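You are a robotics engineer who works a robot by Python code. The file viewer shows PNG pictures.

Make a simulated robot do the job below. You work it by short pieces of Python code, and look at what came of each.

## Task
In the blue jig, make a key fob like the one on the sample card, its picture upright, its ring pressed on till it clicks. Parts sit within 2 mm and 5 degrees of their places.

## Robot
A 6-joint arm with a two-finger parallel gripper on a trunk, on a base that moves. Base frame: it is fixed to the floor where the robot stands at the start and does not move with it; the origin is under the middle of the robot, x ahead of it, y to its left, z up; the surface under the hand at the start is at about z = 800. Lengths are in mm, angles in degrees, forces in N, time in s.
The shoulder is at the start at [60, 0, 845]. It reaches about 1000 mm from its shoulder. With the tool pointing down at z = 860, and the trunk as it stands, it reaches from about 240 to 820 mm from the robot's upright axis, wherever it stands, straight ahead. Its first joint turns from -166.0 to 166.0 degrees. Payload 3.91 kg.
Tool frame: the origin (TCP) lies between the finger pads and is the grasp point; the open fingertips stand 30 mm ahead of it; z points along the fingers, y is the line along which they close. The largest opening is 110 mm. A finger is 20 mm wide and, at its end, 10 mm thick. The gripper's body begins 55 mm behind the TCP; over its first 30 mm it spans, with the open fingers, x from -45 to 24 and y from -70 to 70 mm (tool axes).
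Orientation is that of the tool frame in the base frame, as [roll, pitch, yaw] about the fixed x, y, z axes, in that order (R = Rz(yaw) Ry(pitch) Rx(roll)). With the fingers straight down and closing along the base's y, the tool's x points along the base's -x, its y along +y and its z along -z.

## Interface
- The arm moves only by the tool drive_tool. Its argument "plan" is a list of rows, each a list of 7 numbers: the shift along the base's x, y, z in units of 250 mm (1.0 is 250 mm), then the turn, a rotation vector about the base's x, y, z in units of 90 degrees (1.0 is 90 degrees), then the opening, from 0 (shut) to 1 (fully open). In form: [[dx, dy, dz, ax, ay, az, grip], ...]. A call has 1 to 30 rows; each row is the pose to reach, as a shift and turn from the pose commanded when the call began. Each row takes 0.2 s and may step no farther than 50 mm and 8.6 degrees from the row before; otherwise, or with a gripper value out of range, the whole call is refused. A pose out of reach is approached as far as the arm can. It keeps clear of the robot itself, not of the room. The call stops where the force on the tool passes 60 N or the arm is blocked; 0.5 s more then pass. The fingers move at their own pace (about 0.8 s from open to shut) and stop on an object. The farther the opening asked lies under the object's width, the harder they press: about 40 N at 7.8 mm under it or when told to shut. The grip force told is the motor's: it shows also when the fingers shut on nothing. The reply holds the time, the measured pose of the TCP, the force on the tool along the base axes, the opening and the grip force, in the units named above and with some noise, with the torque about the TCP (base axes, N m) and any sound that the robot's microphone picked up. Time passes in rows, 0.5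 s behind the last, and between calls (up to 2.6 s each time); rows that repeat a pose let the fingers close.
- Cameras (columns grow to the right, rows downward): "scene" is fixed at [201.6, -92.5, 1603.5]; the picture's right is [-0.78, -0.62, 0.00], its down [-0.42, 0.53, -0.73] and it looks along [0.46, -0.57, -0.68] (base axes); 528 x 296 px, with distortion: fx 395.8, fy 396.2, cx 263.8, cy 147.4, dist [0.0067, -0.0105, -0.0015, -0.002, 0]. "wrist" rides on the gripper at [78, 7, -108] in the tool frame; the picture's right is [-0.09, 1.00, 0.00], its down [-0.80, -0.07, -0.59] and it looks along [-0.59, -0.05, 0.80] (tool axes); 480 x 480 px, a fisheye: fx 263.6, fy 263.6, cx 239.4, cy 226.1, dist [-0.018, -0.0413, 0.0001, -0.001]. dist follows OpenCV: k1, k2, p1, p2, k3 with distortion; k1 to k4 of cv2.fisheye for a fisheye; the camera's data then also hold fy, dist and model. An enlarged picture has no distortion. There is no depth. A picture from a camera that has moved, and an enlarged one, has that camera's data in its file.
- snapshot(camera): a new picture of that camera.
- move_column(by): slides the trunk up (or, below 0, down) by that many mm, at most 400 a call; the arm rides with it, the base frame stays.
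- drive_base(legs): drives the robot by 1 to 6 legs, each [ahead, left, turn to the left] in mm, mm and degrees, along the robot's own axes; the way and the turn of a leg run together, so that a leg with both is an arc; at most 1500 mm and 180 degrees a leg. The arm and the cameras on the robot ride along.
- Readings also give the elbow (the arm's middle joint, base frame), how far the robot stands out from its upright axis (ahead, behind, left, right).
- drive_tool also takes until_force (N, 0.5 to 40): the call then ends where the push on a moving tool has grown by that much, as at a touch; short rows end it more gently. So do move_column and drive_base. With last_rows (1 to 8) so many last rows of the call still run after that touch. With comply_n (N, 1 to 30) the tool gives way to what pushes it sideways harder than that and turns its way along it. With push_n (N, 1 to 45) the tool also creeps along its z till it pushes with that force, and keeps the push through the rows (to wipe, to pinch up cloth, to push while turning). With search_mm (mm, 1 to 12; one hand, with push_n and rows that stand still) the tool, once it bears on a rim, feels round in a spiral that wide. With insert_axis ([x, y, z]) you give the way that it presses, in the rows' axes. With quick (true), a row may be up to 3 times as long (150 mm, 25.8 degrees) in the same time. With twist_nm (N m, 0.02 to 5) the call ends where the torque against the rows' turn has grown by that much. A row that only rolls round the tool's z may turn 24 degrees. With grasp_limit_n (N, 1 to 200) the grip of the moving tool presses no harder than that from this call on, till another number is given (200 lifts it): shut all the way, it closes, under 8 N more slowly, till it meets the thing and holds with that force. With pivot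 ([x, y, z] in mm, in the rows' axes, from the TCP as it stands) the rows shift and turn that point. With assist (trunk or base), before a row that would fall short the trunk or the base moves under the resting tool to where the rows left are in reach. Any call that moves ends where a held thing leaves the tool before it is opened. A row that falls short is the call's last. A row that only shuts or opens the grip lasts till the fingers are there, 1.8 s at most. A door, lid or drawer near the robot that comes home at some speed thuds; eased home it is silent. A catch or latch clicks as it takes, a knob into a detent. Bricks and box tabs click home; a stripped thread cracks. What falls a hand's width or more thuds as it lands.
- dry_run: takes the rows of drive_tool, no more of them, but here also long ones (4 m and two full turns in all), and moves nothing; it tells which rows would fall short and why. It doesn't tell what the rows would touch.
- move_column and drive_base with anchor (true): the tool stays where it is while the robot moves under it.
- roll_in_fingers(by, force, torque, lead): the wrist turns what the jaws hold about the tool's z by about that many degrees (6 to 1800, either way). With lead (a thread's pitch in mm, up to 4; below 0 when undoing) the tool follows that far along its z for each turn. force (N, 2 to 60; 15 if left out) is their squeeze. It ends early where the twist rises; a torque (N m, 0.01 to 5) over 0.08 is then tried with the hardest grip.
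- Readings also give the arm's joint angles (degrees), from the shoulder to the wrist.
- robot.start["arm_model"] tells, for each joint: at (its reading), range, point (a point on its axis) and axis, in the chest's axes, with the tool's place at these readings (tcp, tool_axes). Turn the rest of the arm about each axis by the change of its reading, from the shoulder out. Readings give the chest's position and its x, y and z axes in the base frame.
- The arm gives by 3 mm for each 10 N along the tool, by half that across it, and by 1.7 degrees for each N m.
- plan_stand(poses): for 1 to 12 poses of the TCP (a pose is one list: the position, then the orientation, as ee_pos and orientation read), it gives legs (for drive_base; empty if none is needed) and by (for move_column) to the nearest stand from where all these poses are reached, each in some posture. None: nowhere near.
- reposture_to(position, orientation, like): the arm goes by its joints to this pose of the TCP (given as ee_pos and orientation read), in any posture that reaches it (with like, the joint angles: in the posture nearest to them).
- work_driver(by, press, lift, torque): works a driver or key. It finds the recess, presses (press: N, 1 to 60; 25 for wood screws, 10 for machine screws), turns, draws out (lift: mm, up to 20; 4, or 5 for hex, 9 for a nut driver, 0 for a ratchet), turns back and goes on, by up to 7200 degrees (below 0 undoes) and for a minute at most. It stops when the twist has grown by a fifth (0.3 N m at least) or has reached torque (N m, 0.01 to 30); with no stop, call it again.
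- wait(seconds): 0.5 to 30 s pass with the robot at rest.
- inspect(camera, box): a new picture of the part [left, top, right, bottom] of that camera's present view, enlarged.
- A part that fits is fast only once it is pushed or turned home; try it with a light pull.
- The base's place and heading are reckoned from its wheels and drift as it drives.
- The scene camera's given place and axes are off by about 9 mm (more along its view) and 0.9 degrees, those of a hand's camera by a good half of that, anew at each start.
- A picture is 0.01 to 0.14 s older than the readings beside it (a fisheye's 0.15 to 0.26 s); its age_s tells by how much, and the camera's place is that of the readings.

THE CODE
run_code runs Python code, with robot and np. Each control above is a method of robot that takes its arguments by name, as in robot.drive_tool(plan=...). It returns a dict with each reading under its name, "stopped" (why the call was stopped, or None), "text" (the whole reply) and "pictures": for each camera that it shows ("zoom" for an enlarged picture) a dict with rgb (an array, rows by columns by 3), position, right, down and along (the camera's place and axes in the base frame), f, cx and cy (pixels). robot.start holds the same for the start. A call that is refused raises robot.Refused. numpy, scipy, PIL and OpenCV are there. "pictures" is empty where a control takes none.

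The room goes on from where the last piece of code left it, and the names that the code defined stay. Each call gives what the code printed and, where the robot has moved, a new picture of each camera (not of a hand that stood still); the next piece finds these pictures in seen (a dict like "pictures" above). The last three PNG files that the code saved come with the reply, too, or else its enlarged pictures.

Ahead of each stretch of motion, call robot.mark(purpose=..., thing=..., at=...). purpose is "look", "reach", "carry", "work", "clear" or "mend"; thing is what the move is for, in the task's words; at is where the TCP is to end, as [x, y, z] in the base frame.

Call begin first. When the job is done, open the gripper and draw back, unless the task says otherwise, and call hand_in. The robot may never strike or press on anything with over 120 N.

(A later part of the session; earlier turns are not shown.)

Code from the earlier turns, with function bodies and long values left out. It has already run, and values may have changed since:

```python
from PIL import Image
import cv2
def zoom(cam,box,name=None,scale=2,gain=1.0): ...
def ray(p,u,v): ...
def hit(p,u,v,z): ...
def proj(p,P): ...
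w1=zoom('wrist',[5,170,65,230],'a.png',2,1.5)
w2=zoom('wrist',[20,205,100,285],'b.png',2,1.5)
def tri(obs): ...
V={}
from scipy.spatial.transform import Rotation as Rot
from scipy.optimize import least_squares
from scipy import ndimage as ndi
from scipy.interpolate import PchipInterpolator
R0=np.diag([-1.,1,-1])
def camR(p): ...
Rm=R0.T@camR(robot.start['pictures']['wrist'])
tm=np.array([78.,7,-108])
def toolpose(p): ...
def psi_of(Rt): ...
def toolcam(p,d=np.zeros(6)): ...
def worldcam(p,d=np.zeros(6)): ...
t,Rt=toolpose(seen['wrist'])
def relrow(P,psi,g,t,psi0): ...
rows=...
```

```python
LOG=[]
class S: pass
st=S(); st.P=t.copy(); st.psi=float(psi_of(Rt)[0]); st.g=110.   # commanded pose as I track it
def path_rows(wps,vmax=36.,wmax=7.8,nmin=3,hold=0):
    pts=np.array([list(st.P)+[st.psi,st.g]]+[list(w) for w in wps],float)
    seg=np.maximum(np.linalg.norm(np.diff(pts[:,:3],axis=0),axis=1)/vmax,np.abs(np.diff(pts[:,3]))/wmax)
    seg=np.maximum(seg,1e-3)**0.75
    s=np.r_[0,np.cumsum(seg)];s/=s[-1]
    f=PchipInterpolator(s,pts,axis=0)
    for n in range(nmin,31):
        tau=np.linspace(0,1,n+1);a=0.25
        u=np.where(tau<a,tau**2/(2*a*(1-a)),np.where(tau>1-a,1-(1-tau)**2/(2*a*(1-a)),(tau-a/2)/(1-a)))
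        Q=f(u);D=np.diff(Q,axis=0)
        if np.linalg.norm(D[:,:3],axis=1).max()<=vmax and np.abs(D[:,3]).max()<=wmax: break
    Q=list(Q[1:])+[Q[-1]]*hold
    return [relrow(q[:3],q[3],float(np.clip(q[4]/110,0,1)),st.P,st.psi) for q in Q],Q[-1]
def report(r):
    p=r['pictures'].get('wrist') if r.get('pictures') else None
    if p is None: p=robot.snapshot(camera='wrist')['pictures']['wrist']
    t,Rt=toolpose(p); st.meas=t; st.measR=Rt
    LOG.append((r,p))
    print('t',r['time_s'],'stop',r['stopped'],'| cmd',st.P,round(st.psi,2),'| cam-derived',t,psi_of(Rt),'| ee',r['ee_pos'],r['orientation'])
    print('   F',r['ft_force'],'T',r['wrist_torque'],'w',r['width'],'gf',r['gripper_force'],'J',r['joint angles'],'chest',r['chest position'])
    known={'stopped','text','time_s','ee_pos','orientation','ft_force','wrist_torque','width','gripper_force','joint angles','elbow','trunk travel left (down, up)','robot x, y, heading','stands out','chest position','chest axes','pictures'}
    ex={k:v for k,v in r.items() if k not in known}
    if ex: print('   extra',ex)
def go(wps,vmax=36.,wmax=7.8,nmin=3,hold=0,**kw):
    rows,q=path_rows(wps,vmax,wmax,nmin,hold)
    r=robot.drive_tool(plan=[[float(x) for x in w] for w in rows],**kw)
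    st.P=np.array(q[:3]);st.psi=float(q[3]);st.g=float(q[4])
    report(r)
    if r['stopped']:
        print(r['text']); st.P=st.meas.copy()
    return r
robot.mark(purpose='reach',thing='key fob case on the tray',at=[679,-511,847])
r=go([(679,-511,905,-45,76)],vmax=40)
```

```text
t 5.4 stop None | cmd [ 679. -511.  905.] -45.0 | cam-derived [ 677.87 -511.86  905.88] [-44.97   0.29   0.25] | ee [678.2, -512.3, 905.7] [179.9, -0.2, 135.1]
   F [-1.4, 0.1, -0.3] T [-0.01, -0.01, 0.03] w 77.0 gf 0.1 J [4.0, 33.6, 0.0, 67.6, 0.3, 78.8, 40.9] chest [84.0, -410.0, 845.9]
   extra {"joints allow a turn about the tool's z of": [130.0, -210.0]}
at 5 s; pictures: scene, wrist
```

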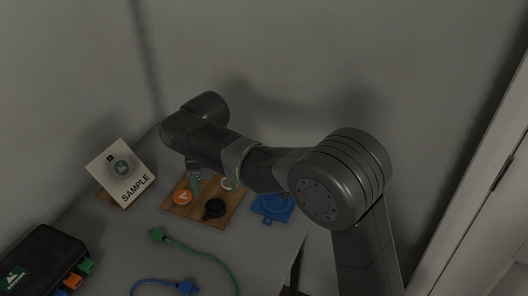

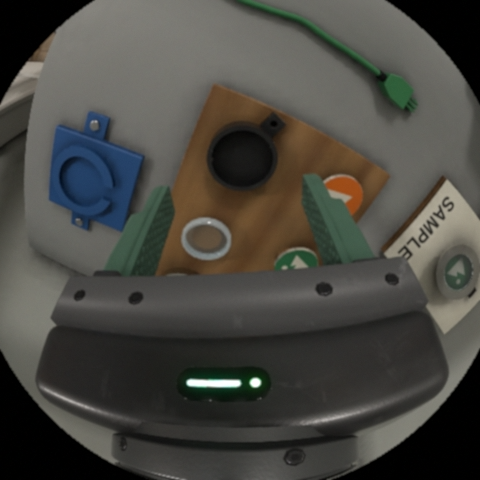

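```python
V['B_case']=zoom('wrist',[200,106,292,198],'a.png',2,2.2)
V['B_jig']=zoom('wrist',[42,108,150,236],'b.png',2,1.8)
V['B_lens']=zoom('wrist',[172,205,240,273],'c.png',2,1.6)
V['B_fL']=zoom('wrist',[128,172,198,242])
V['B_fR']=zoom('wrist',[285,160,355,230])
V['B_green']=zoom('wrist',[265,228,325,288])
V['B_sample']=zoom('wrist',[425,235,480,305])
V['B_full']=robot.snapshot(camera='wrist')['pictures']['wrist']
for k in V:
    if k[0]=='B':print(k,V[k]['position'],V[k]['f'])
```

```text
B_case [ 627.7 -452.5 1014.3] 1218.2
B_jig [ 627.7 -452.5 1014.3] 634.7
B_lens [ 627.7 -452.5 1014.3] 1790.6
B_fL [ 627.7 -452.5 1014.3] 1592.7
B_fR [ 627.7 -452.5 1014.3] 1549.9
B_green [ 627.7 -452.5 1014.3] 1790.6
B_sample [ 627.7 -452.5 1014.3] 682.6
B_full [ 627.7 -452.5 1014.3] 263.6
at 5 s; pictures: a.png, b.png, c.png
```

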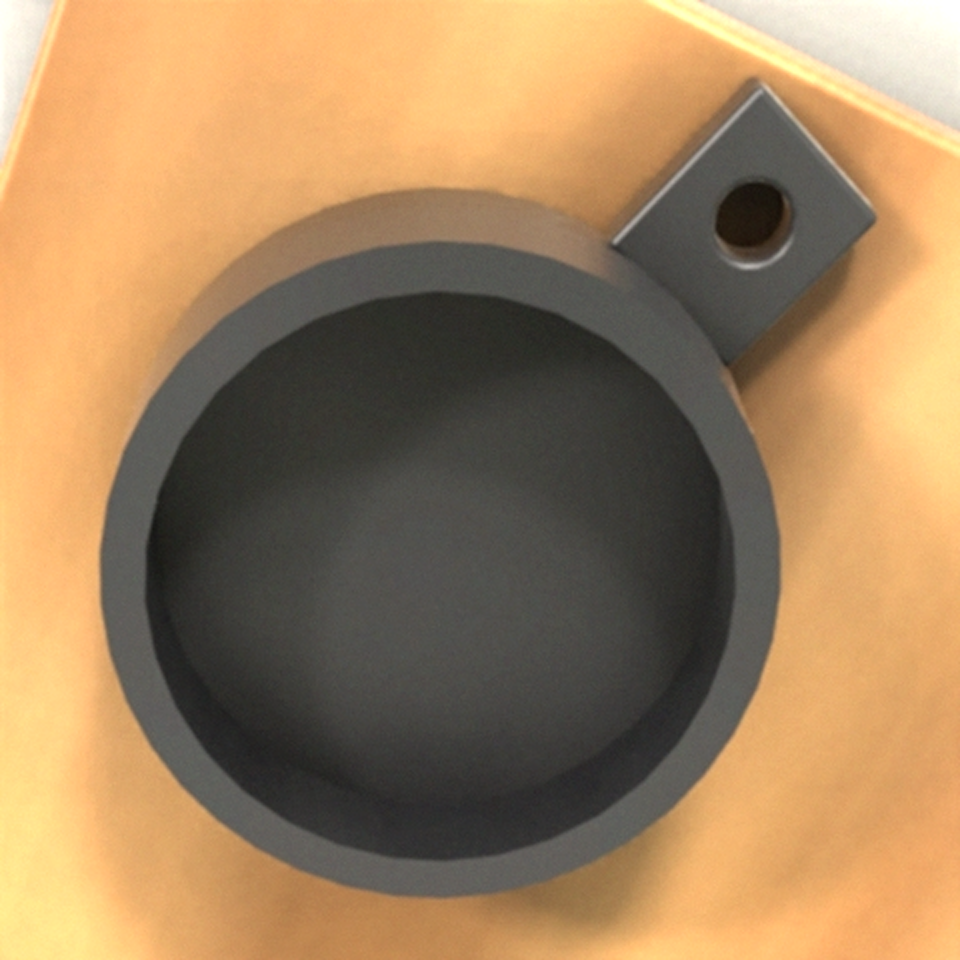

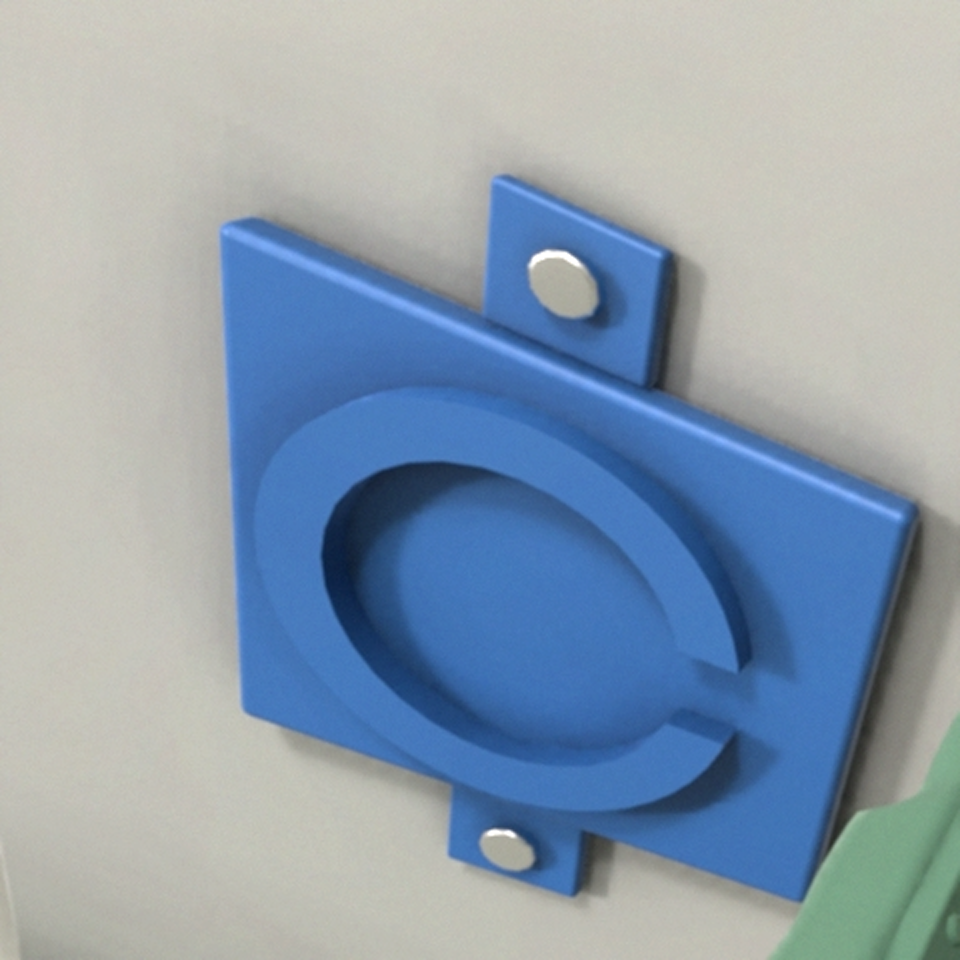

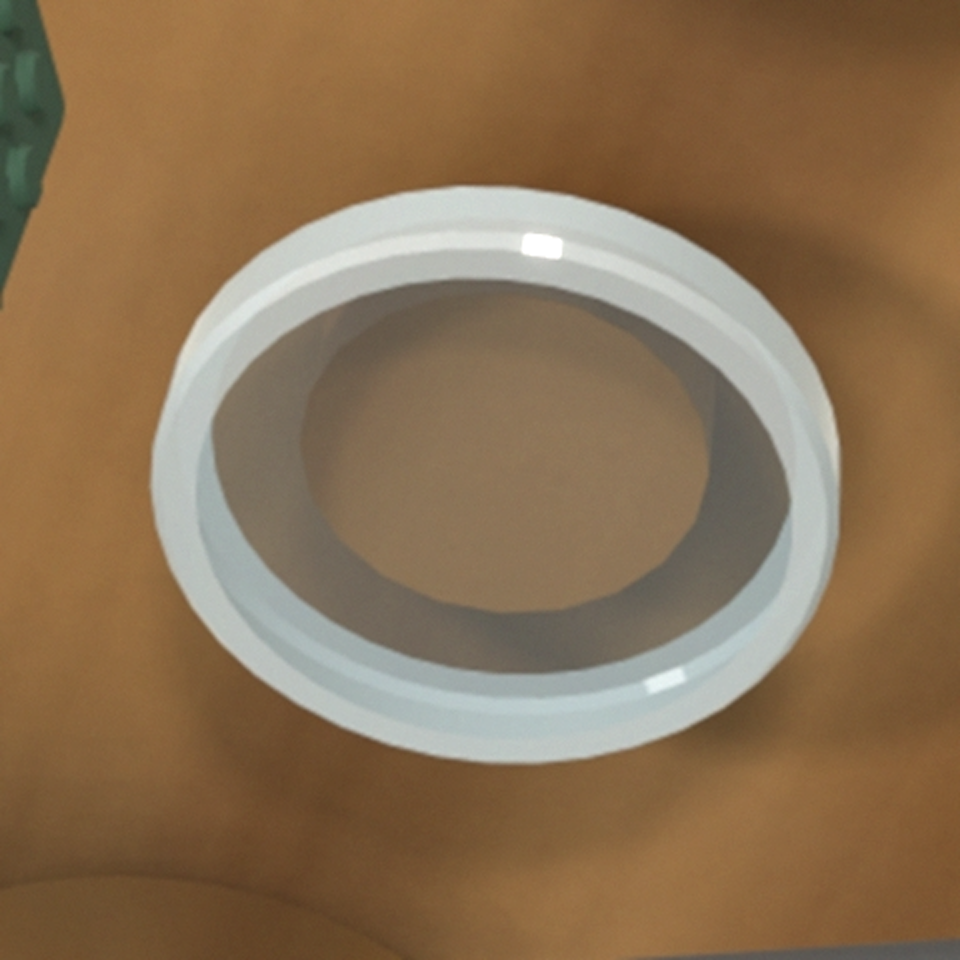

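```python
def save(p,name,scale=2,gain=1.0):
    im=np.clip(p['rgb'].astype(float)*gain,0,255).astype(np.uint8)
    Image.fromarray(cv2.resize(im,None,fx=scale,fy=scale,interpolation=cv2.INTER_CUBIC)).save(name)
save(V['B_fL'],'a.png',2,1.8);save(V['B_fR'],'b.png',2,1.8);save(V['B_sample'],'c.png',2,1.6)
```

```text
at 5 s; pictures: a.png, b.png, c.png
```

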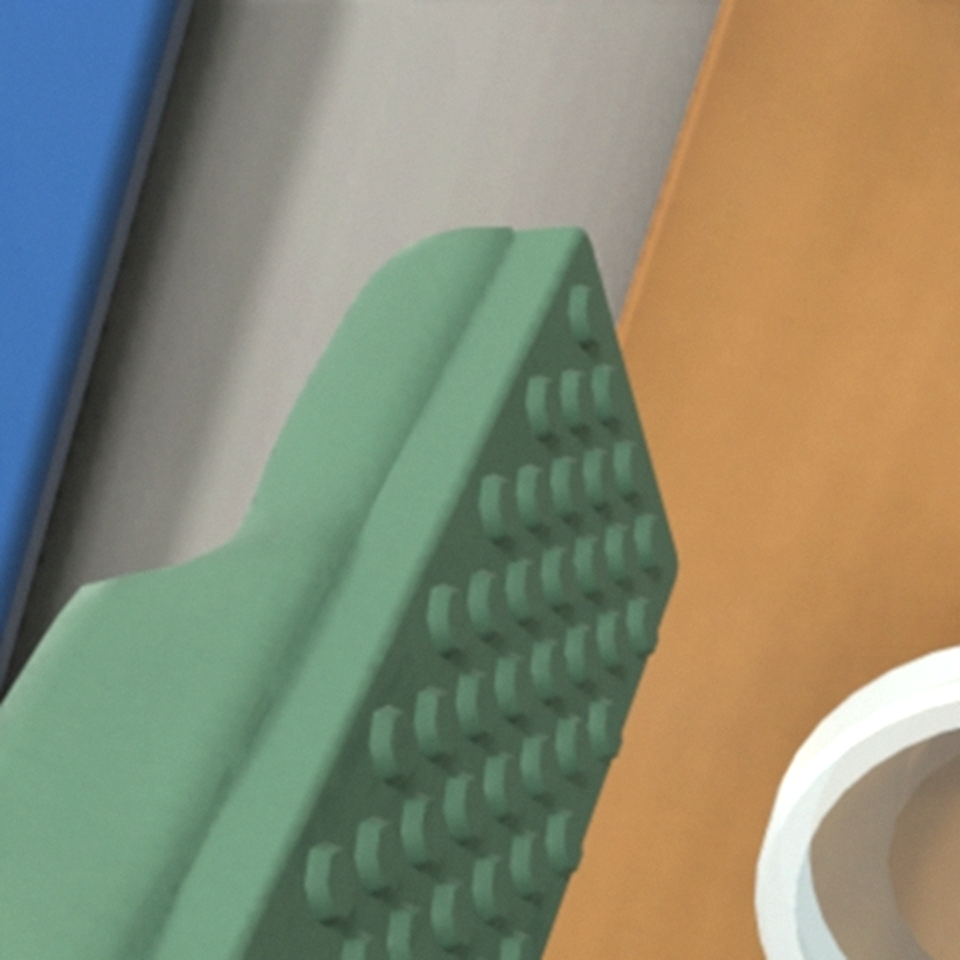

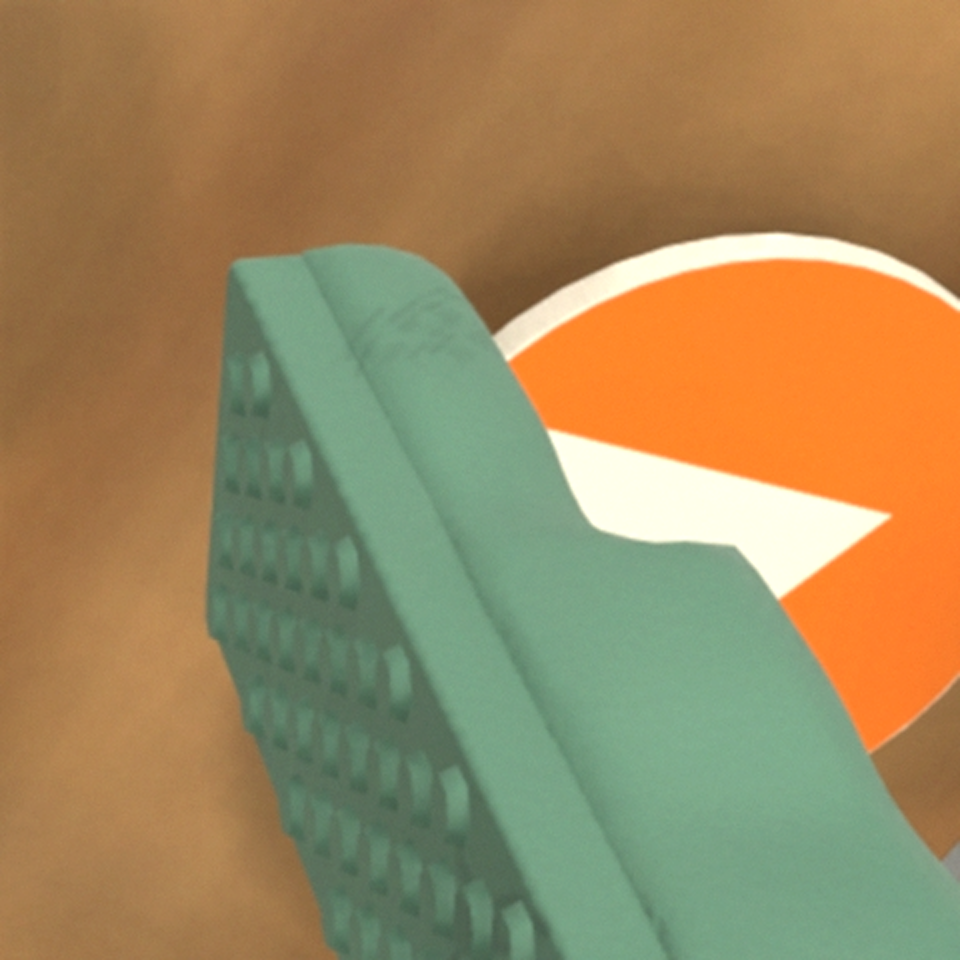

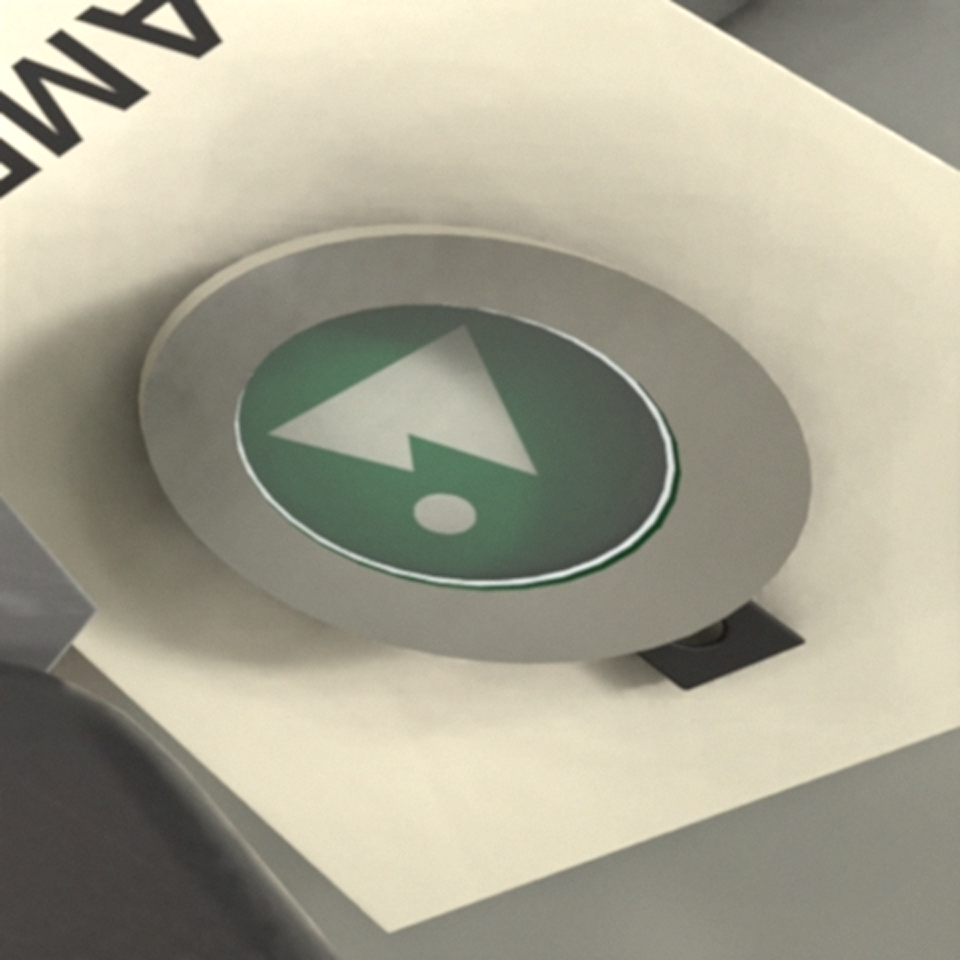

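```python
dcal=np.array([0,1.8,2.,0,0,0])
def px(u,v,s=2): return ((u+.5)/s-.5,(v+.5)/s-.5)
def rays(p,uv):
    uv=np.atleast_2d(uv)
    if p.get('model'): return np.array([ray(p,u,v) for u,v in uv])
    d=((uv[:,0]-p['cx'])/p['f'])[:,None]*p['right']+((uv[:,1]-p['cy'])/p['f'])[:,None]*p['down']+p['along']
    return d/np.linalg.norm(d,axis=1)[:,None]
def hits(p,uv,z):
    d=rays(p,uv);return p['position']+d*((z-p['position'][2])/d[:,2])[:,None]
def fitcirc(P,c0=None):
    if c0 is None:
        A=np.c_[2*P[:,:2],np.ones(len(P))];s=np.linalg.lstsq(A,(P[:,:2]**2).sum(1),rcond=None)[0];c0=[s[0],s[1],np.sqrt(s[2]+s[0]**2+s[1]**2)]
    s=least_squares(lambda c:np.hypot(P[:,0]-c[0],P[:,1]-c[1])-c[2],c0,loss='soft_l1',f_scale=0.08)
    return s.x,s.fun
def edges(cam,seed,z,arc=None,w=0.9,n=90,s=2):
    # seed: >=3 pixel points (in x2 picture) or (cx,cy,r); arc: (centre angle, half width) relative to direction away from camera
    if np.ndim(seed)==2: c,_=fitcirc(hits(cam,np.array([px(*q,s) for q in seed]),z))
    else: c=np.array(seed,float)
    im=ndi.gaussian_filter(cam['rgb'].astype(float),(0.8,0.8,0))
    away=np.arctan2(c[1]-cam['position'][1],c[0]-cam['position'][0])
    if arc is None: arc=[(0,178)]
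    if np.ndim(arc)==1: arc=[arc]
    ang=np.concatenate([away+np.radians(np.arange(a-h,a+h+.01,360/n)) for a,h in arc])
    for it in range(2):
        rr=np.linspace(-w,w,41);out=[]
        for a in ang:
            prof=0;ok=True
            for da in np.radians([-1.2,-.6,0,.6,1.2]):
                P=np.stack([c[0]+(c[2]+rr)*np.cos(a+da),c[1]+(c[2]+rr)*np.sin(a+da),np.full(41,z)],1)
                uv=proj(cam,P)
                if uv.min()<1 or uv[:,0].max()>im.shape[1]-2 or uv[:,1].max()>im.shape[0]-2: ok=False;break
                prof=prof+np.stack([ndi.map_coordinates(im[...,k],[uv[:,1],uv[:,0]],order=1) for k in range(3)],1)
            if not ok: continue
            step=np.linalg.norm(uv[1]-uv[0])
            g=np.linalg.norm(ndi.gaussian_filter1d(prof,max(1,.6/step),axis=0,order=1,mode='nearest'),axis=1)
            i=int(np.argmax(g))
            if i<3 or i>37: continue
            o=0.5*(g[i-1]-g[i+1])/(g[i-1]-2*g[i]+g[i+1]);r_=c[2]+rr[i]+o*(rr[1]-rr[0])
            out.append([c[0]+r_*np.cos(a),c[1]+r_*np.sin(a),z])
        out=np.array(out);c,res=fitcirc(out,c)
    keep=np.abs(res)<max(0.15,3*np.median(np.abs(res)))
    return proj(cam,out[keep]),c,res[keep].std(),keep.sum(),len(ang)
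CO=[]  # circle observations: name, view key, pixels
def addc(name,key,seed,z,arc=None,w=0.9):
    global CO
    uv,c,sd,k,n=edges(worldcam(V[key],dcal),seed,z,arc,w)
    CO=[o for o in CO if not(o[0]==name and o[1]==key)]+[(name,key,uv)]
    print(name,key,c,'sd %.3f'%sd,k,n);return c
C0={}
def addC(name,key,seed,z,arc=None,w=0.9):
    c=addc(name,key,seed,z,arc,w)
    if name not in C0: C0[name]=np.array([c[0],c[1],z,c[2]])
addC('case_o','A_case',[(277,395),(430,537),(600,385),(440,245)],827,(0,100))
addC('case_i','A_case',[(299,395),(430,519),(579,385),(440,267)],827)
addC('case_o','B_case',[(100,570),(440,897),(780,570),(440,241)],827,(0,105))
addC('case_i','B_case',[(146,570),(440,859),(735,570),(440,292)],827)
addC('jig_i','A_jig',[(357,510),(490,376),(667,550),(520,697)],817,(140,130))
addC('jig_i','B_jig',[(321,555),(440,461),(560,766),(660,600)],817,(-60,120))
addC('lens_o','A_ring',[(489,305),(615,411),(724,318),(530,380)],828,(0,85))
addC('lens_o','B_lens',[(151,480),(520,764),(800,630),(250,660)],828,(0,85))
addC('ring_o','A_ring',[(72,410),(200,302),(372,445),(245,548)],822)
addC('ring_i','A_ring',[(123,415),(205,346),(321,435),(240,509)],822)
addC('green_o','A_ring',[(699,650),(805,731),(906,650),(805,572)],826)
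save(V['B_green'],'a.png',2,1.6)
```

```text
case_o A_case [ 679.72 -510.15   26.81] sd 0.047 50 51
case_i A_case [ 679.69 -510.14   23.25] sd 0.040 89 90
case_o B_case [ 678.66 -506.16   26.92] sd 0.023 53 53
case_i B_case [ 678.63 -506.11   23.36] sd 0.033 90 90
jig_i A_jig [ 573.92 -621.17   27.26] sd 0.054 59 66
jig_i B_jig [ 572.96 -617.64   27.42] sd 0.053 60 61
lens_o A_ring [ 704.72 -591.84   22.7 ] sd 0.036 43 43
lens_o B_lens [ 703.95 -587.16   22.75] sd 0.028 43 43
ring_o A_ring [ 728.63 -675.74   30.38] sd 0.047 90 90
ring_i A_ring [ 728.61 -675.73   20.14] sd 0.058 84 90
green_o A_ring [ 795.81 -562.46   22.8 ] sd 0.186 80 90
at 5 s; pictures: a.png
```

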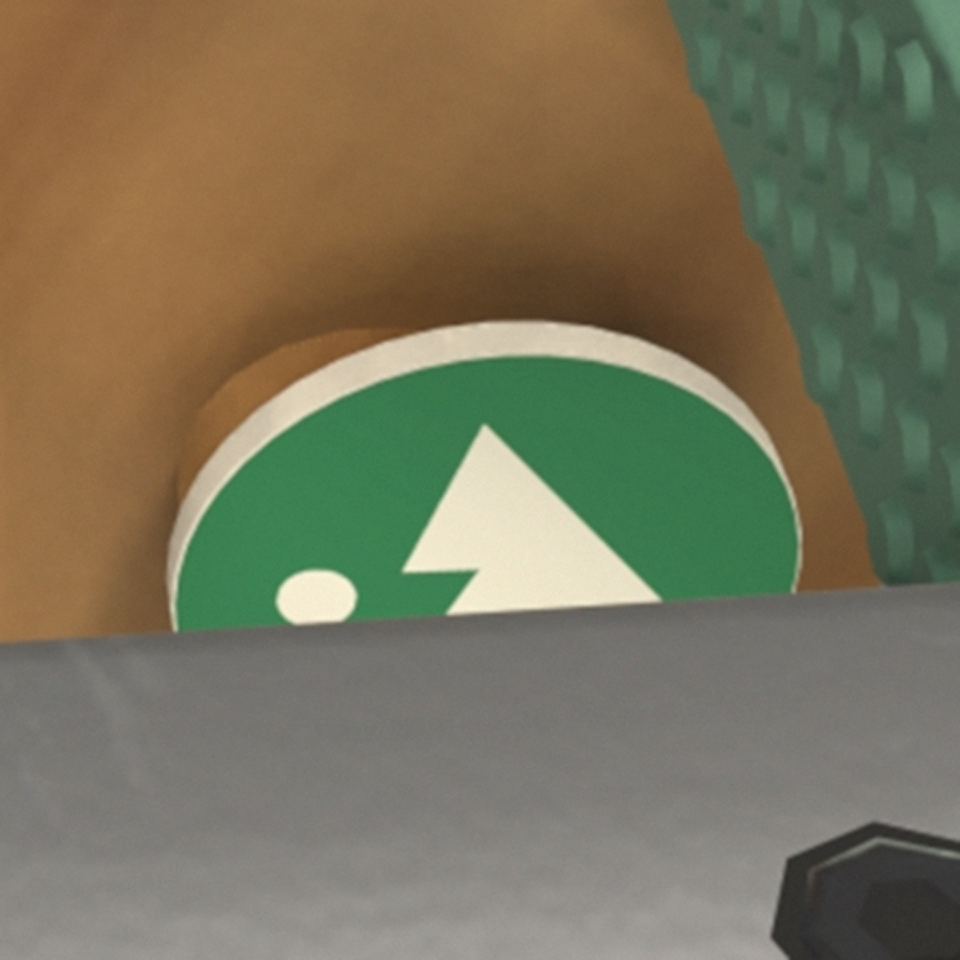

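```python
addC('green_o','A_ring',[(699,650),(805,731),(906,650),(805,572)],826,(180,65))
addC('green_o','B_green',[(178,600),(520,355),(797,550),(300,420)],826,(180,65))
addC('green_f','A_ring',[(699,650),(805,731),(906,650),(805,572)],826,(0,80))
PO=[('sL','A_jig',814,424),('sL','B_jig',563,286),('sR','A_jig',242.5,634.5),('sR','B_jig',507,850),
('n1','A_jig',638,720),('n1','B_jig',737,672),('n2','A_jig',615,672),('n3','A_jig',560,747),('n3','B_jig',727,742),('n4','A_jig',539,697),('n4','B_jig',668,724),
('g1','A_ring',850,605),('g1','B_green',485,423),('g2','A_ring',788,633),('g2','B_green',401,573),
('o1','A_case',657,827),('o1','B_fR',893,515),('hole','A_case',639,360),('hole','B_case',755,222)]
FO=[('A_fL',633,247,1,-1,110.),('A_fL',738,556,-1,-1,110.),('A_fR',224,273,1,1,110.),('A_fR',179,593,-1,1,110.),
('B_fL',586,228,1,-1,77.),('B_fL',679,568,-1,-1,77.),('B_fR',231,260,1,1,77.),('B_fR',205,620,-1,1,77.)]
tie={'case_i':'case_o','ring_i':'ring_o','green_f':'green_o'}
VC={}
def wc(key,d=None,vc=None):
    d=dcal if d is None else d
    vc=VC.get(key.split('_')[0],np.zeros(6)) if vc is None else vc
    p=V[key]
    if '_tp' not in p: p['_tp']=toolpose(p)
    t,Rt=p['_tp'];Rt=Rot.from_rotvec(np.radians(vc[3:])).as_matrix()@Rt;t=t+vc[:3]
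    q=toolcam(p,d);q['position']=t+Rt@q['position']
    for k in('right','down','along'):q[k]=Rt@q[k]
    return q
def ba(sp=0.15,sr=0.03,sf=0.15,verbose=True):
    global dcal,VC,CR,PR
    cn=sorted({o[0] for o in CO});pn=sorted({o[0] for o in PO});vn=sorted({o[1].split('_')[0] for o in CO+PO})
    P0={n:tri([(wc(k),*px(u,v)) for m,k,u,v in PO if m==n])[0] for n in pn}
    x0=np.r_[dcal,[10,.5],np.concatenate([C0[n] for n in cn]),np.concatenate([P0[n] for n in pn]),np.zeros(6*len(vn))]
    def un(x):
        i=8;C={n:x[i+4*j:i+4*j+4] for j,n in enumerate(cn)};i+=4*len(cn)
        P={n:x[i+3*j:i+3*j+3] for j,n in enumerate(pn)};i+=3*len(pn)
        W={n:x[i+6*j:i+6*j+6] for j,n in enumerate(vn)};return x[:6],x[6:8],C,P,W
    def f(x,show=False):
        d,fg,C,P,W=un(x);R=[d/[3,3,3,.4,.4,.4],[(fg[0]-10)/.3,(fg[1]-.5)/.3]]
        cams={}
        def cam(k):
            if k not in cams: cams[k]=wc(k,d,W[k.split('_')[0]])
            return cams[k]
        for n,k,uv in CO:
            c=C[n];q=cam(k);H=hits(q,uv,c[2]);e=np.hypot(H[:,0]-c[0],H[:,1]-c[1])-c[3]
            dist=np.linalg.norm(c[:3]-q['position']);R.append(e/(dist*2.5e-4*np.sqrt(len(e)/6)))
            if show:print('  ',n,k,'%.3f %.3f'%(e.mean(),e.std()))
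        for n,k,u,v in PO:
            q=cam(k);e=(proj(q,P[n])[0]-px(u,v));R.append(e/0.7)
            if show and np.abs(e).max()>1:print('  ',n,k,e)
        for k,u,v,sx,sy,w in FO:
            e=hit(toolcam(V[k],d),*px(u,v),30)[:2]-[sx*fg[0],sy*(w/2+fg[1])];R.append(e/[sf*2,sf])
            if show and np.abs(e).max()>.25:print('  ',k,e)
        for n in cn:
            R.append([(C[n][2]-C0[n][2])/10])
            if n in tie: R.append((C[n][:3]-C[tie[n]][:3])/.02)
        for n in vn:R.append(W[n]/[sp,sp,sp,sr,sr,sr])
        return np.concatenate(R)
    s=least_squares(f,x0);d,fg,C,P,W=un(s.x)
    sd=np.sqrt(np.diag(np.linalg.inv(s.jac.T@s.jac)));ds,_,Cs,_,_=un(sd)
    if verbose:f(s.x,True)
    print('chi2',2*s.cost,'d',d,'+-',ds,'fg',fg)
    for n in cn:print(n,C[n],'+-',Cs[n])
    if verbose:
        for n in pn:print(n,P[n])
    for n in vn:print(n,W[n])
    dcal=d.copy();VC=W;CR=C;PR=P
ba()
```

```text
green_o A_ring [ 795.18 -562.05   22.18] sd 0.025 33 33
green_o B_green [ 794.25 -557.27   22.43] sd 0.018 33 33
green_f A_ring [ 795.29 -562.22   23.27] sd 0.049 41 41
code14:52: RuntimeWarning: invalid value encountered in sqrt
  sd=np.sqrt(np.diag(np.linalg.inv(s.jac.T@s.jac)));ds,_,Cs,_,_=un(sd)
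   case_o A_case 0.002 0.040
   case_i A_case -0.024 0.050
   case_o B_case -0.000 0.026
   case_i B_case 0.005 0.031
   jig_i A_jig 0.041 0.049
   jig_i B_jig -0.017 0.042
   lens_o A_ring -0.034 0.035
   lens_o B_lens 0.010 0.030
   ring_o A_ring -0.000 0.050
   ring_i A_ring -0.000 0.047
   green_o A_ring -0.038 0.032
   green_o B_green 0.012 0.035
   green_f A_ring 0.000 0.080
   A_fL [-0.29  0.12]
   A_fR [0.35 0.02]
   B_fL [-0.27 -0.1 ]
   B_fR [-0.3   0.03]
chi2 42.153463465918385 d [-2.6  -0.32  2.76 -0.48  0.2  -0.5 ] +- [0.38 0.2  0.53 0.06 0.06 0.09] fg [9.74 0.53]
case_i [ 679.76 -507.14  827.46   23.15] +- [0.27 0.28 0.63 0.04]
case_o [ 679.76 -507.14  827.46   26.7 ] +- [0.27 0.28 0.63 0.05]
green_f [ 796.24 -557.92  824.69   23.09] +- [0.42 0.41 0.74 0.1 ]
green_o [ 796.24 -557.92  824.69   22.32] +- [0.42 0.41 0.74 0.09]
jig_i [ 575.76 -618.82  815.89   27.14] +- [0.28 0.29 0.54 0.05]
lens_o [ 706.2  -588.4   826.23   22.76] +- [0.27 0.32 0.63 0.07]
ring_i [ 729.31 -671.08  822.     19.94] +- [4.59 2.62 7.07 0.38]
ring_o [ 729.31 -671.08  822.     30.06] +- [4.59 2.62 7.07 0.56]
g1 [ 783.71 -546.64  825.44]
g2 [ 790.25 -560.63  825.13]
hole [ 682.01 -472.36  815.37]
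n1 [ 608.47 -602.22  816.53]
n2 [-1654.89   834.52  8310.63]
n3 [ 612.69 -617.92  814.88]
n4 [ 603.22 -620.    815.67]
o1 [ 773.84 -468.89  825.16]
sL [ 562.25 -563.92  808.77]
sR [ 589.4  -673.73  808.1 ]
A [-0.06  0.14  0.01  0.01  0.    0.04]
B [ 0.06 -0.14 -0.01 -0.01  0.01 -0.02]
at 5 s; pictures: none, as the robot has not moved
```

```python
PO=[o for o in PO if o[0]!='n2']
def ortho(cam,c,z,half=45,res=0.1,ang=0,gain=1.8):
    n=int(2*half/res);a=(np.arange(n)-(n-1)/2)*res
    U,W_=np.meshgrid(a,a)   # picture up = direction ang, picture right = ang-90
    e1=np.array([np.cos(np.radians(ang)),np.sin(np.radians(ang))]);e2=np.array([e1[1],-e1[0]])
    XY=np.array(c[:2])+U[...,None]*e2-W_[...,None]*e1
    uv=proj(cam,np.c_[XY.reshape(-1,2),np.full(n*n,z)]).reshape(n,n,2).astype(np.float32)
    im=cv2.remap(np.ascontiguousarray(cam['rgb']),uv[...,0],uv[...,1],cv2.INTER_CUBIC)
    return np.clip(im*float(gain),0,255).astype(np.uint8)
def zcyl(cam,u,v,c,r,near=True):
    d=ray(cam,*px(u,v));o=cam['position'][:2]-c[:2];a=d[:2]@d[:2];b=o@d[:2];q=b*b-a*(o@o-r*r)
    t=(-b+(-1 if near else 1)*np.sqrt(q))/a;return (cam['position']+t*d)[2]
def line(cam,a,b,z,w=4,trim=0.15,n=25):
    a=np.array(px(*a));b=np.array(px(*b));t=(b-a)/np.linalg.norm(b-a);nn=np.array([-t[1],t[0]])
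    im=ndi.gaussian_filter(cam['rgb'].astype(float),(0.9,0.9,0));rr=np.linspace(-w,w,41);out=[]
    for s in np.linspace(trim,1-trim,n):
        uv=a+(b-a)*s+rr[:,None]*nn
        prof=np.stack([ndi.map_coordinates(im[...,k],[uv[:,1],uv[:,0]],order=1) for k in range(3)],1)
        g=np.linalg.norm(ndi.gaussian_filter1d(prof,3,axis=0,order=1,mode='nearest'),axis=1);i=int(np.argmax(g))
        if 0<i<40:
            o=0.5*(g[i-1]-g[i+1])/(g[i-1]-2*g[i]+g[i+1]);out.append(a+(b-a)*s+(rr[i]+o*(rr[1]-rr[0]))*nn)
    P=hits(cam,np.array(out),z)[:,:2];m=P.mean(0);e=np.linalg.svd(P-m)[2][0]
    if e@(P[-1]-P[0])<0:e=-e
    return m,e,np.degrees(np.arctan2(e[1],e[0])),((P-m)@[-e[1],e[0]]).std()
cc=CR['case_o'];cj=CR['jig_i']
print('case bottom',zcyl(wc('A_case'),440,207,cc,cc[3]),zcyl(wc('B_case'),440,187,cc,cc[3]))
print('case floor',zcyl(wc('B_case'),440,802,cc,23.15,False),zcyl(wc('A_case'),430,487,cc,23.15,False))
print('jig floor',zcyl(wc('B_jig'),560,746,cj,cj[3],False),zcyl(wc('B_jig'),425,696,cj,cj[3],False),zcyl(wc('B_jig'),354,560,cj,cj[3],False))
print('lens bottom',zcyl(wc('B_lens'),490,185,CR['lens_o'],22.76),'green bottom',zcyl(wc('B_green'),520,320,CR['green_o'],22.75),'ring bottom',zcyl(wc('A_ring'),230,278,CR['ring_o'],30.06))
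for a,b in [((611,243),(754,81)),((727,363),(876,218)),((765,83),(876,212))]:
    m,e,an,sd=line(wc('B_case'),a,b,815);print('tab',m,an,sd,'offset',(m-cc[:2])@[-e[1],e[0]])
h=PR['hole'][:2]-cc[:2];print('hole ang',np.degrees(np.arctan2(h[1],h[0])),np.linalg.norm(h))
h=PR['sL']-PR['sR'];print('screws',np.degrees(np.arctan2(h[1],h[0]))-90,(PR['sL']+PR['sR'])/2)
nn=hits(wc('A_jig'),np.array([px(*q) for q in [(638,720),(615,672),(560,747),(539,697)]]),815.9)[:,:2]-cj[:2]
print(np.degrees(np.arctan2(nn[:,1],nn[:,0])),np.linalg.norm(nn[0]-nn[2]),np.linalg.norm(nn[1]-nn[3]))
Image.fromarray(ortho(wc('B_case'),cc,815,48,ang=86.3)).save('a.png')
Image.fromarray(ortho(wc('A_jig'),cj,815.9,48,ang=13.9)).save('b.png')
```

```text
case bottom 812.2422364554204 811.3403714281694
case floor 816.5364312420033 816.221222858036
jig floor 809.6091885272788 811.9904936622784 808.4386898018887
lens bottom 820.9596628676604 green bottom 821.4694033472078 ring bottom 812.0703203239868
tab [ 675.17 -472.9 ] 89.25698825674907 0.11939600901436172 offset 5.0355789174116445
tab [ 688.82 -473.69] 86.84747183350446 0.03953947853131625 offset -7.201255327474641
tab [ 682.06 -465.65] -3.5110130330803346 0.007746973371540293 offset 41.54858445945325
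hole ang 86.3026976110719 34.844722082472025
screws 13.887233958472308 [ 575.82 -618.82  808.44]
[26.47 30.07  1.52 -2.09] 15.9057062396586 15.183264616531696
at 5 s; pictures: a.png, b.png
```

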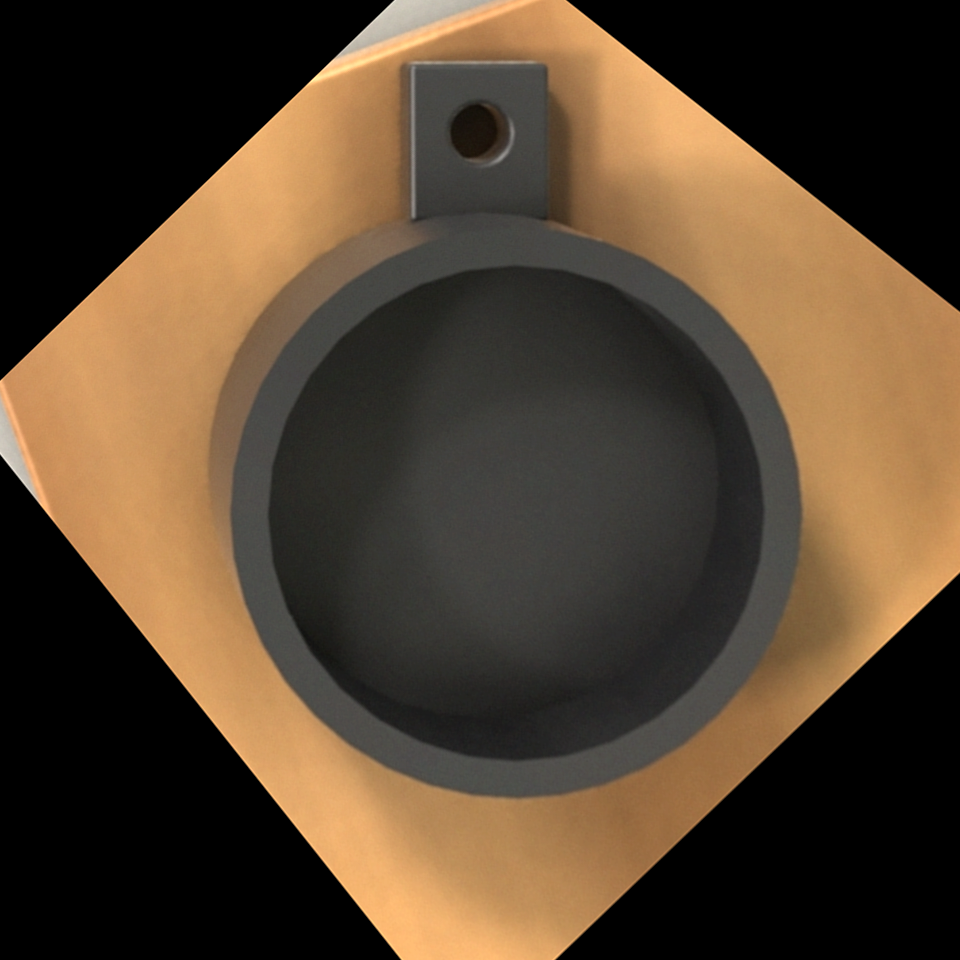

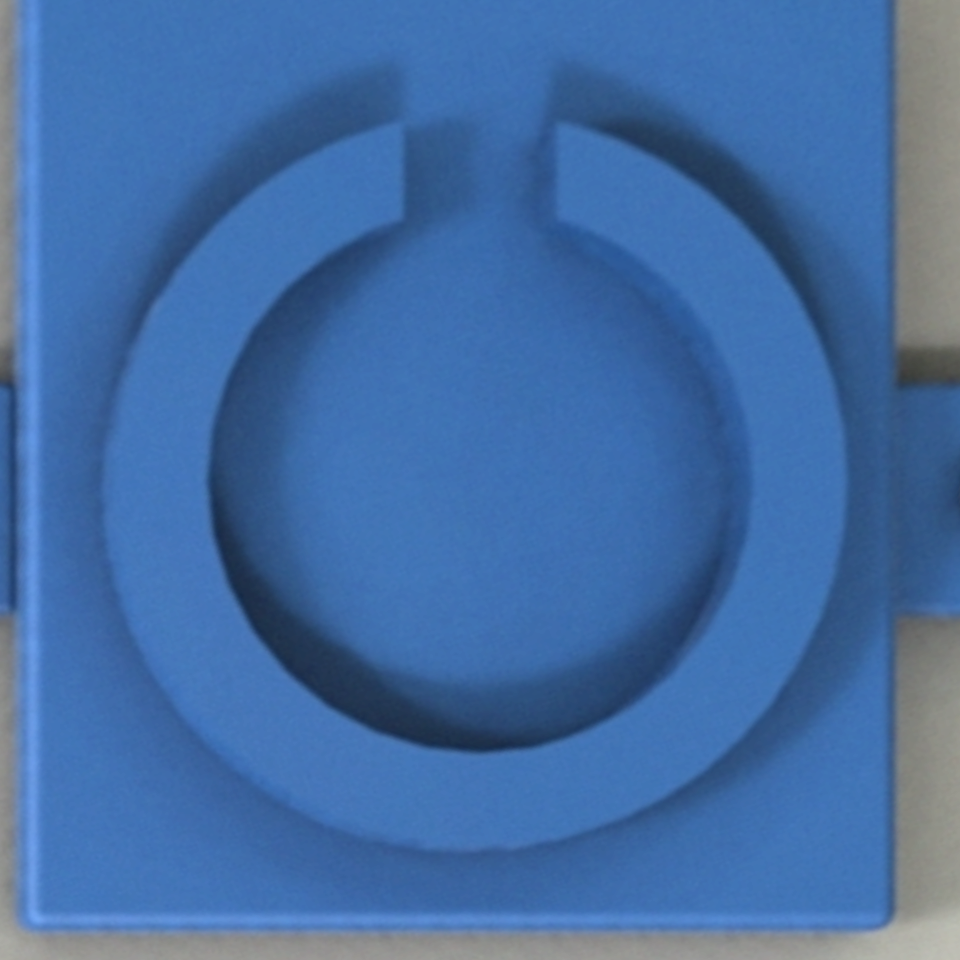

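```python
def sync():
    st.P=st.meas.copy(); st.psi=float(psi_of(st.measR)[0])
sync()
r=go([(679.6,-507.6,872,-45,70),(679.8,-507.1,850,-45,66)],vmax=20)
V['C_case']=zoom('wrist',[180,130,305,255],'a.png',2,2.0)
V['C_jig']=zoom('wrist',[5,125,125,275],'b.png',2,1.8)
V['C_full']=r['pictures']['wrist']
```

```text
t 6.6 stop None | cmd [ 679.8 -507.1  850. ] -45.0 | cam-derived [ 679.54 -506.96  849.4 ] [-45.06   0.07   0.  ] | ee [678.5, -506.8, 850.0] [-180.0, -0.1, 135.0]
   F [0.7, -0.2, 0.0] T [0.04, 0.01, 0.01] w 67.8 gf 0.1 J [3.4, 36.5, 0.0, 72.5, 0.0, 71.0, 41.6] chest [83.0, -411.6, 844.8]
   extra {"joints allow a turn about the tool's z of": [130.0, -210.0]}
Traceback (most recent call last):
  File "code16", line 7, in <module>
    V['C_full']=r['pictures']['wrist']
                ~~~~~~~~~~~~~^^^^^^^^^
KeyError: 'wrist'
at 7 s; pictures: scene, wrist, a.png, b.png
```

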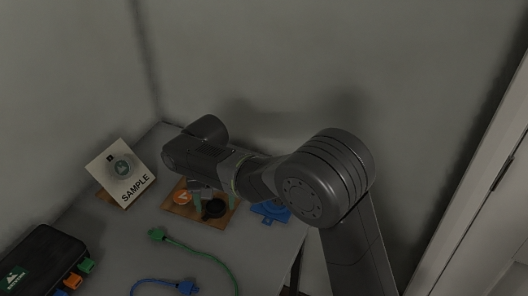

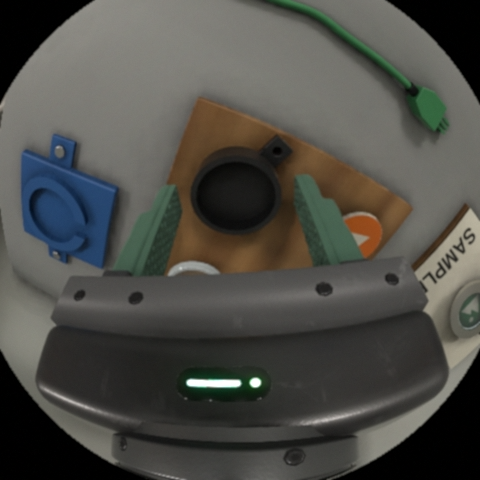

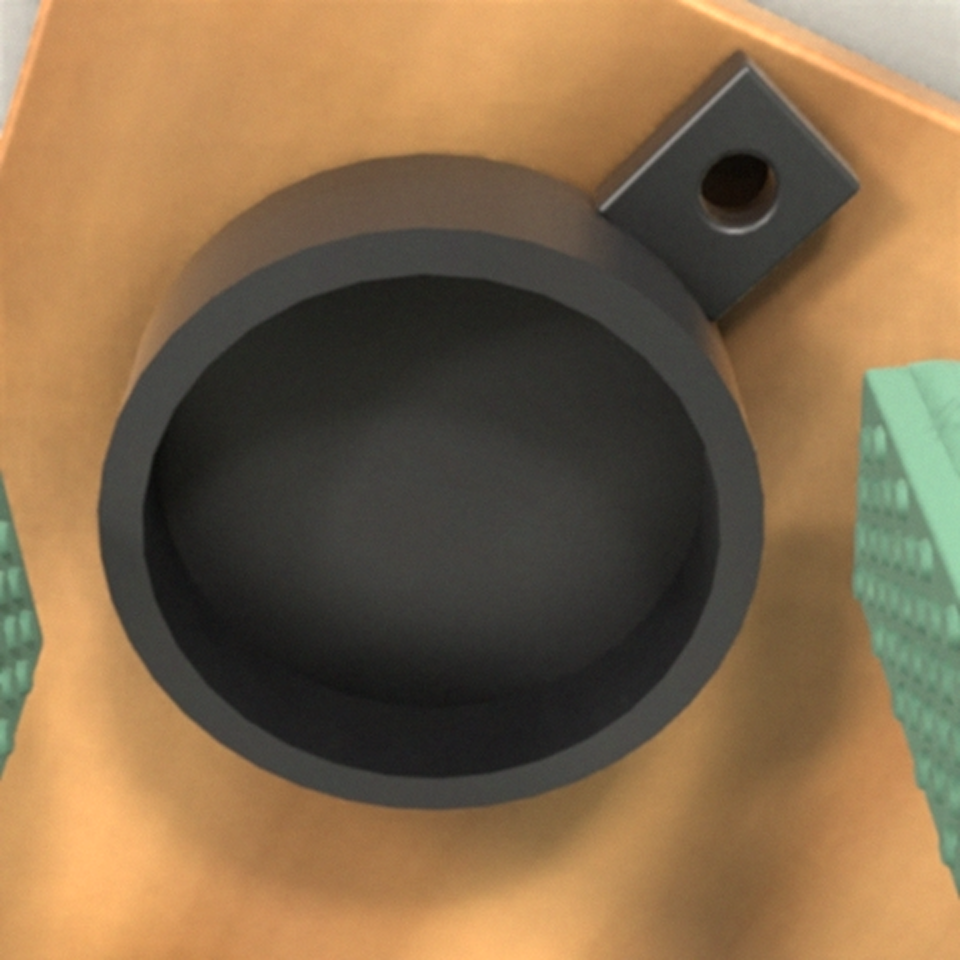

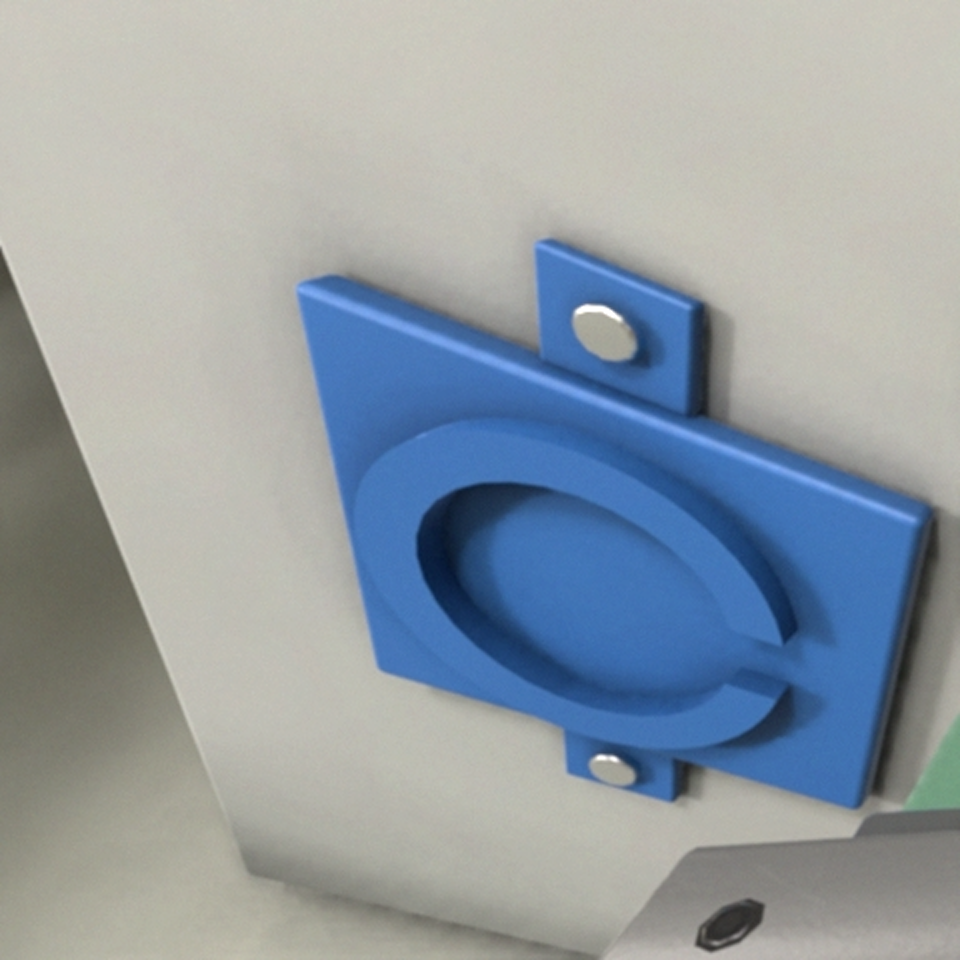

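```python
def addF(name,key,arc=None,w=0.9):
    c=CR[name];addC(name,key,(c[0],c[1],c[3]),c[2],arc,w)
print(V['C_case']['position'],seen['wrist']['position'])
addF('case_o','C_case',(0,95));addF('case_i','C_case');addF('jig_i','C_jig',(-60,110))
PO+=[('sL','C_jig',605,335),('sR','C_jig',612,771),('hole','C_case',738,191),('n1','C_jig',782,646),('n3','C_jig',777,700),('n4','C_jig',723,683)]
ba()
print('jig floor',zcyl(wc('C_jig'),520,657,cj,cj[3],False),zcyl(wc('C_jig'),455,590,cj,cj[3],False))
n3=PR['n3'];
for z in (809,810,811,812):print(z,proj(wc('C_jig'),[n3[0],n3[1],z])*2+.5)
cc=CR['case_o'];print('case bottom',zcyl(wc('C_case'),430,154,cc,cc[3]),'floor',zcyl(wc('C_case'),435,706,cc,CR['case_i'][3],False))
```

```text
[ 629.5 -446.9  957.5] [ 629.5 -446.9  957.5]
case_o C_case [ 680.1  -507.51   25.83] sd 0.482 42 48
case_i C_case [ 679.88 -507.41   23.9 ] sd 0.360 69 90
jig_i C_jig [ 576.09 -618.79   27.29] sd 0.455 55 56
   case_o A_case 0.262 0.139
   case_i A_case -0.385 0.222
   case_o B_case 0.309 0.103
   case_i B_case -0.386 0.183
   jig_i A_jig 0.085 0.077
   jig_i B_jig -0.069 0.048
   lens_o A_ring -0.009 0.042
   lens_o B_lens 0.003 0.024
   ring_o A_ring 0.000 0.060
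   ring_i A_ring -0.000 0.045
   green_o A_ring -0.040 0.025
   green_o B_green 0.012 0.050
   green_f A_ring -0.000 0.119
   case_o C_case -0.205 0.491
   case_i C_case 0.263 0.362
   jig_i C_jig 0.026 0.453
   sL A_jig [-1.38 -0.39]
   sL B_jig [ 4.75 -0.35]
   sR A_jig [-0.45 -1.23]
   sR B_jig [ 3.3  -1.79]
   n1 A_jig [-0.47 -1.36]
   n1 B_jig [ 3.28 -1.41]
   n3 A_jig [-0.08 -1.53]
   n3 B_jig [ 2.3  -0.81]
   n4 B_jig [ 2.   -2.29]
   hole A_case [-0.6  -1.16]
   hole B_case [-3.61 -0.86]
   sL C_jig [-4.07 -0.09]
   sR C_jig [-2.36  2.97]
   hole C_case [4.07 1.11]
   n1 C_jig [-2.41  2.44]
   n3 C_jig [-1.44  2.19]
   n4 C_jig [-1.15  3.1 ]
   A_fL [-0.28  0.16]
   B_fL [-0.28 -0.19]
   B_fR [-0.39  0.03]
chi2 3841.220192012563 d [-4.16 -0.17  3.46 -0.44  0.56 -0.4 ] +- [0.35 0.16 0.51 0.05 0.05 0.09] fg [9.64 0.14]
case_i [ 679.83 -507.55  826.71   23.44] +- [0.23 0.24 0.55 0.04]
case_o [ 679.85 -507.5   826.64   26.19] +- [0.23 0.24 0.55 0.04]
green_f [ 796.53 -558.57  822.45   23.01] +- [0.35 0.37 0.65 0.1 ]
green_o [ 796.53 -558.57  822.45   22.35] +- [0.35 0.37 0.65 0.09]
jig_i [ 575.66 -618.94  814.85   27.07] +- [0.25 0.25 0.49 0.04]
lens_o [ 706.26 -588.87  824.22   22.83] +- [0.24 0.28 0.57 0.07]
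ring_i [ 728.   -670.96  822.     19.82] +- [4.54 2.62 7.07 0.37]
ring_o [ 728.   -670.96  822.     29.9 ] +- [4.54 2.62 7.07 0.56]
g1 [ 784.   -547.24  823.2 ]
g2 [ 790.54 -561.27  822.8 ]
hole [ 681.58 -472.99  814.09]
n1 [ 608.76 -603.11  812.66]
n3 [ 612.84 -618.72  811.58]
n4 [ 603.2  -620.73  812.34]
o1 [ 774.4  -469.39  822.92]
sL [ 562.42 -564.63  805.16]
sR [ 589.45 -675.11  803.93]
A [ 0.29  0.15  0.26  0.04 -0.1   0.02]
B [-0.08 -0.14 -0.2  -0.03 -0.02  0.03]
C [-0.22 -0.   -0.06  0.07  0.12 -0.04]
jig floor 807.0860275836518 806.4614512003918
809 [[780.8  696.63]]
810 [[778.23 699.61]]
811 [[775.64 702.62]]
812 [[773.03 705.65]]
case bottom 807.7580216636317 floor 811.6558201358736
at 7 s; pictures: none, as the robot has not moved
```

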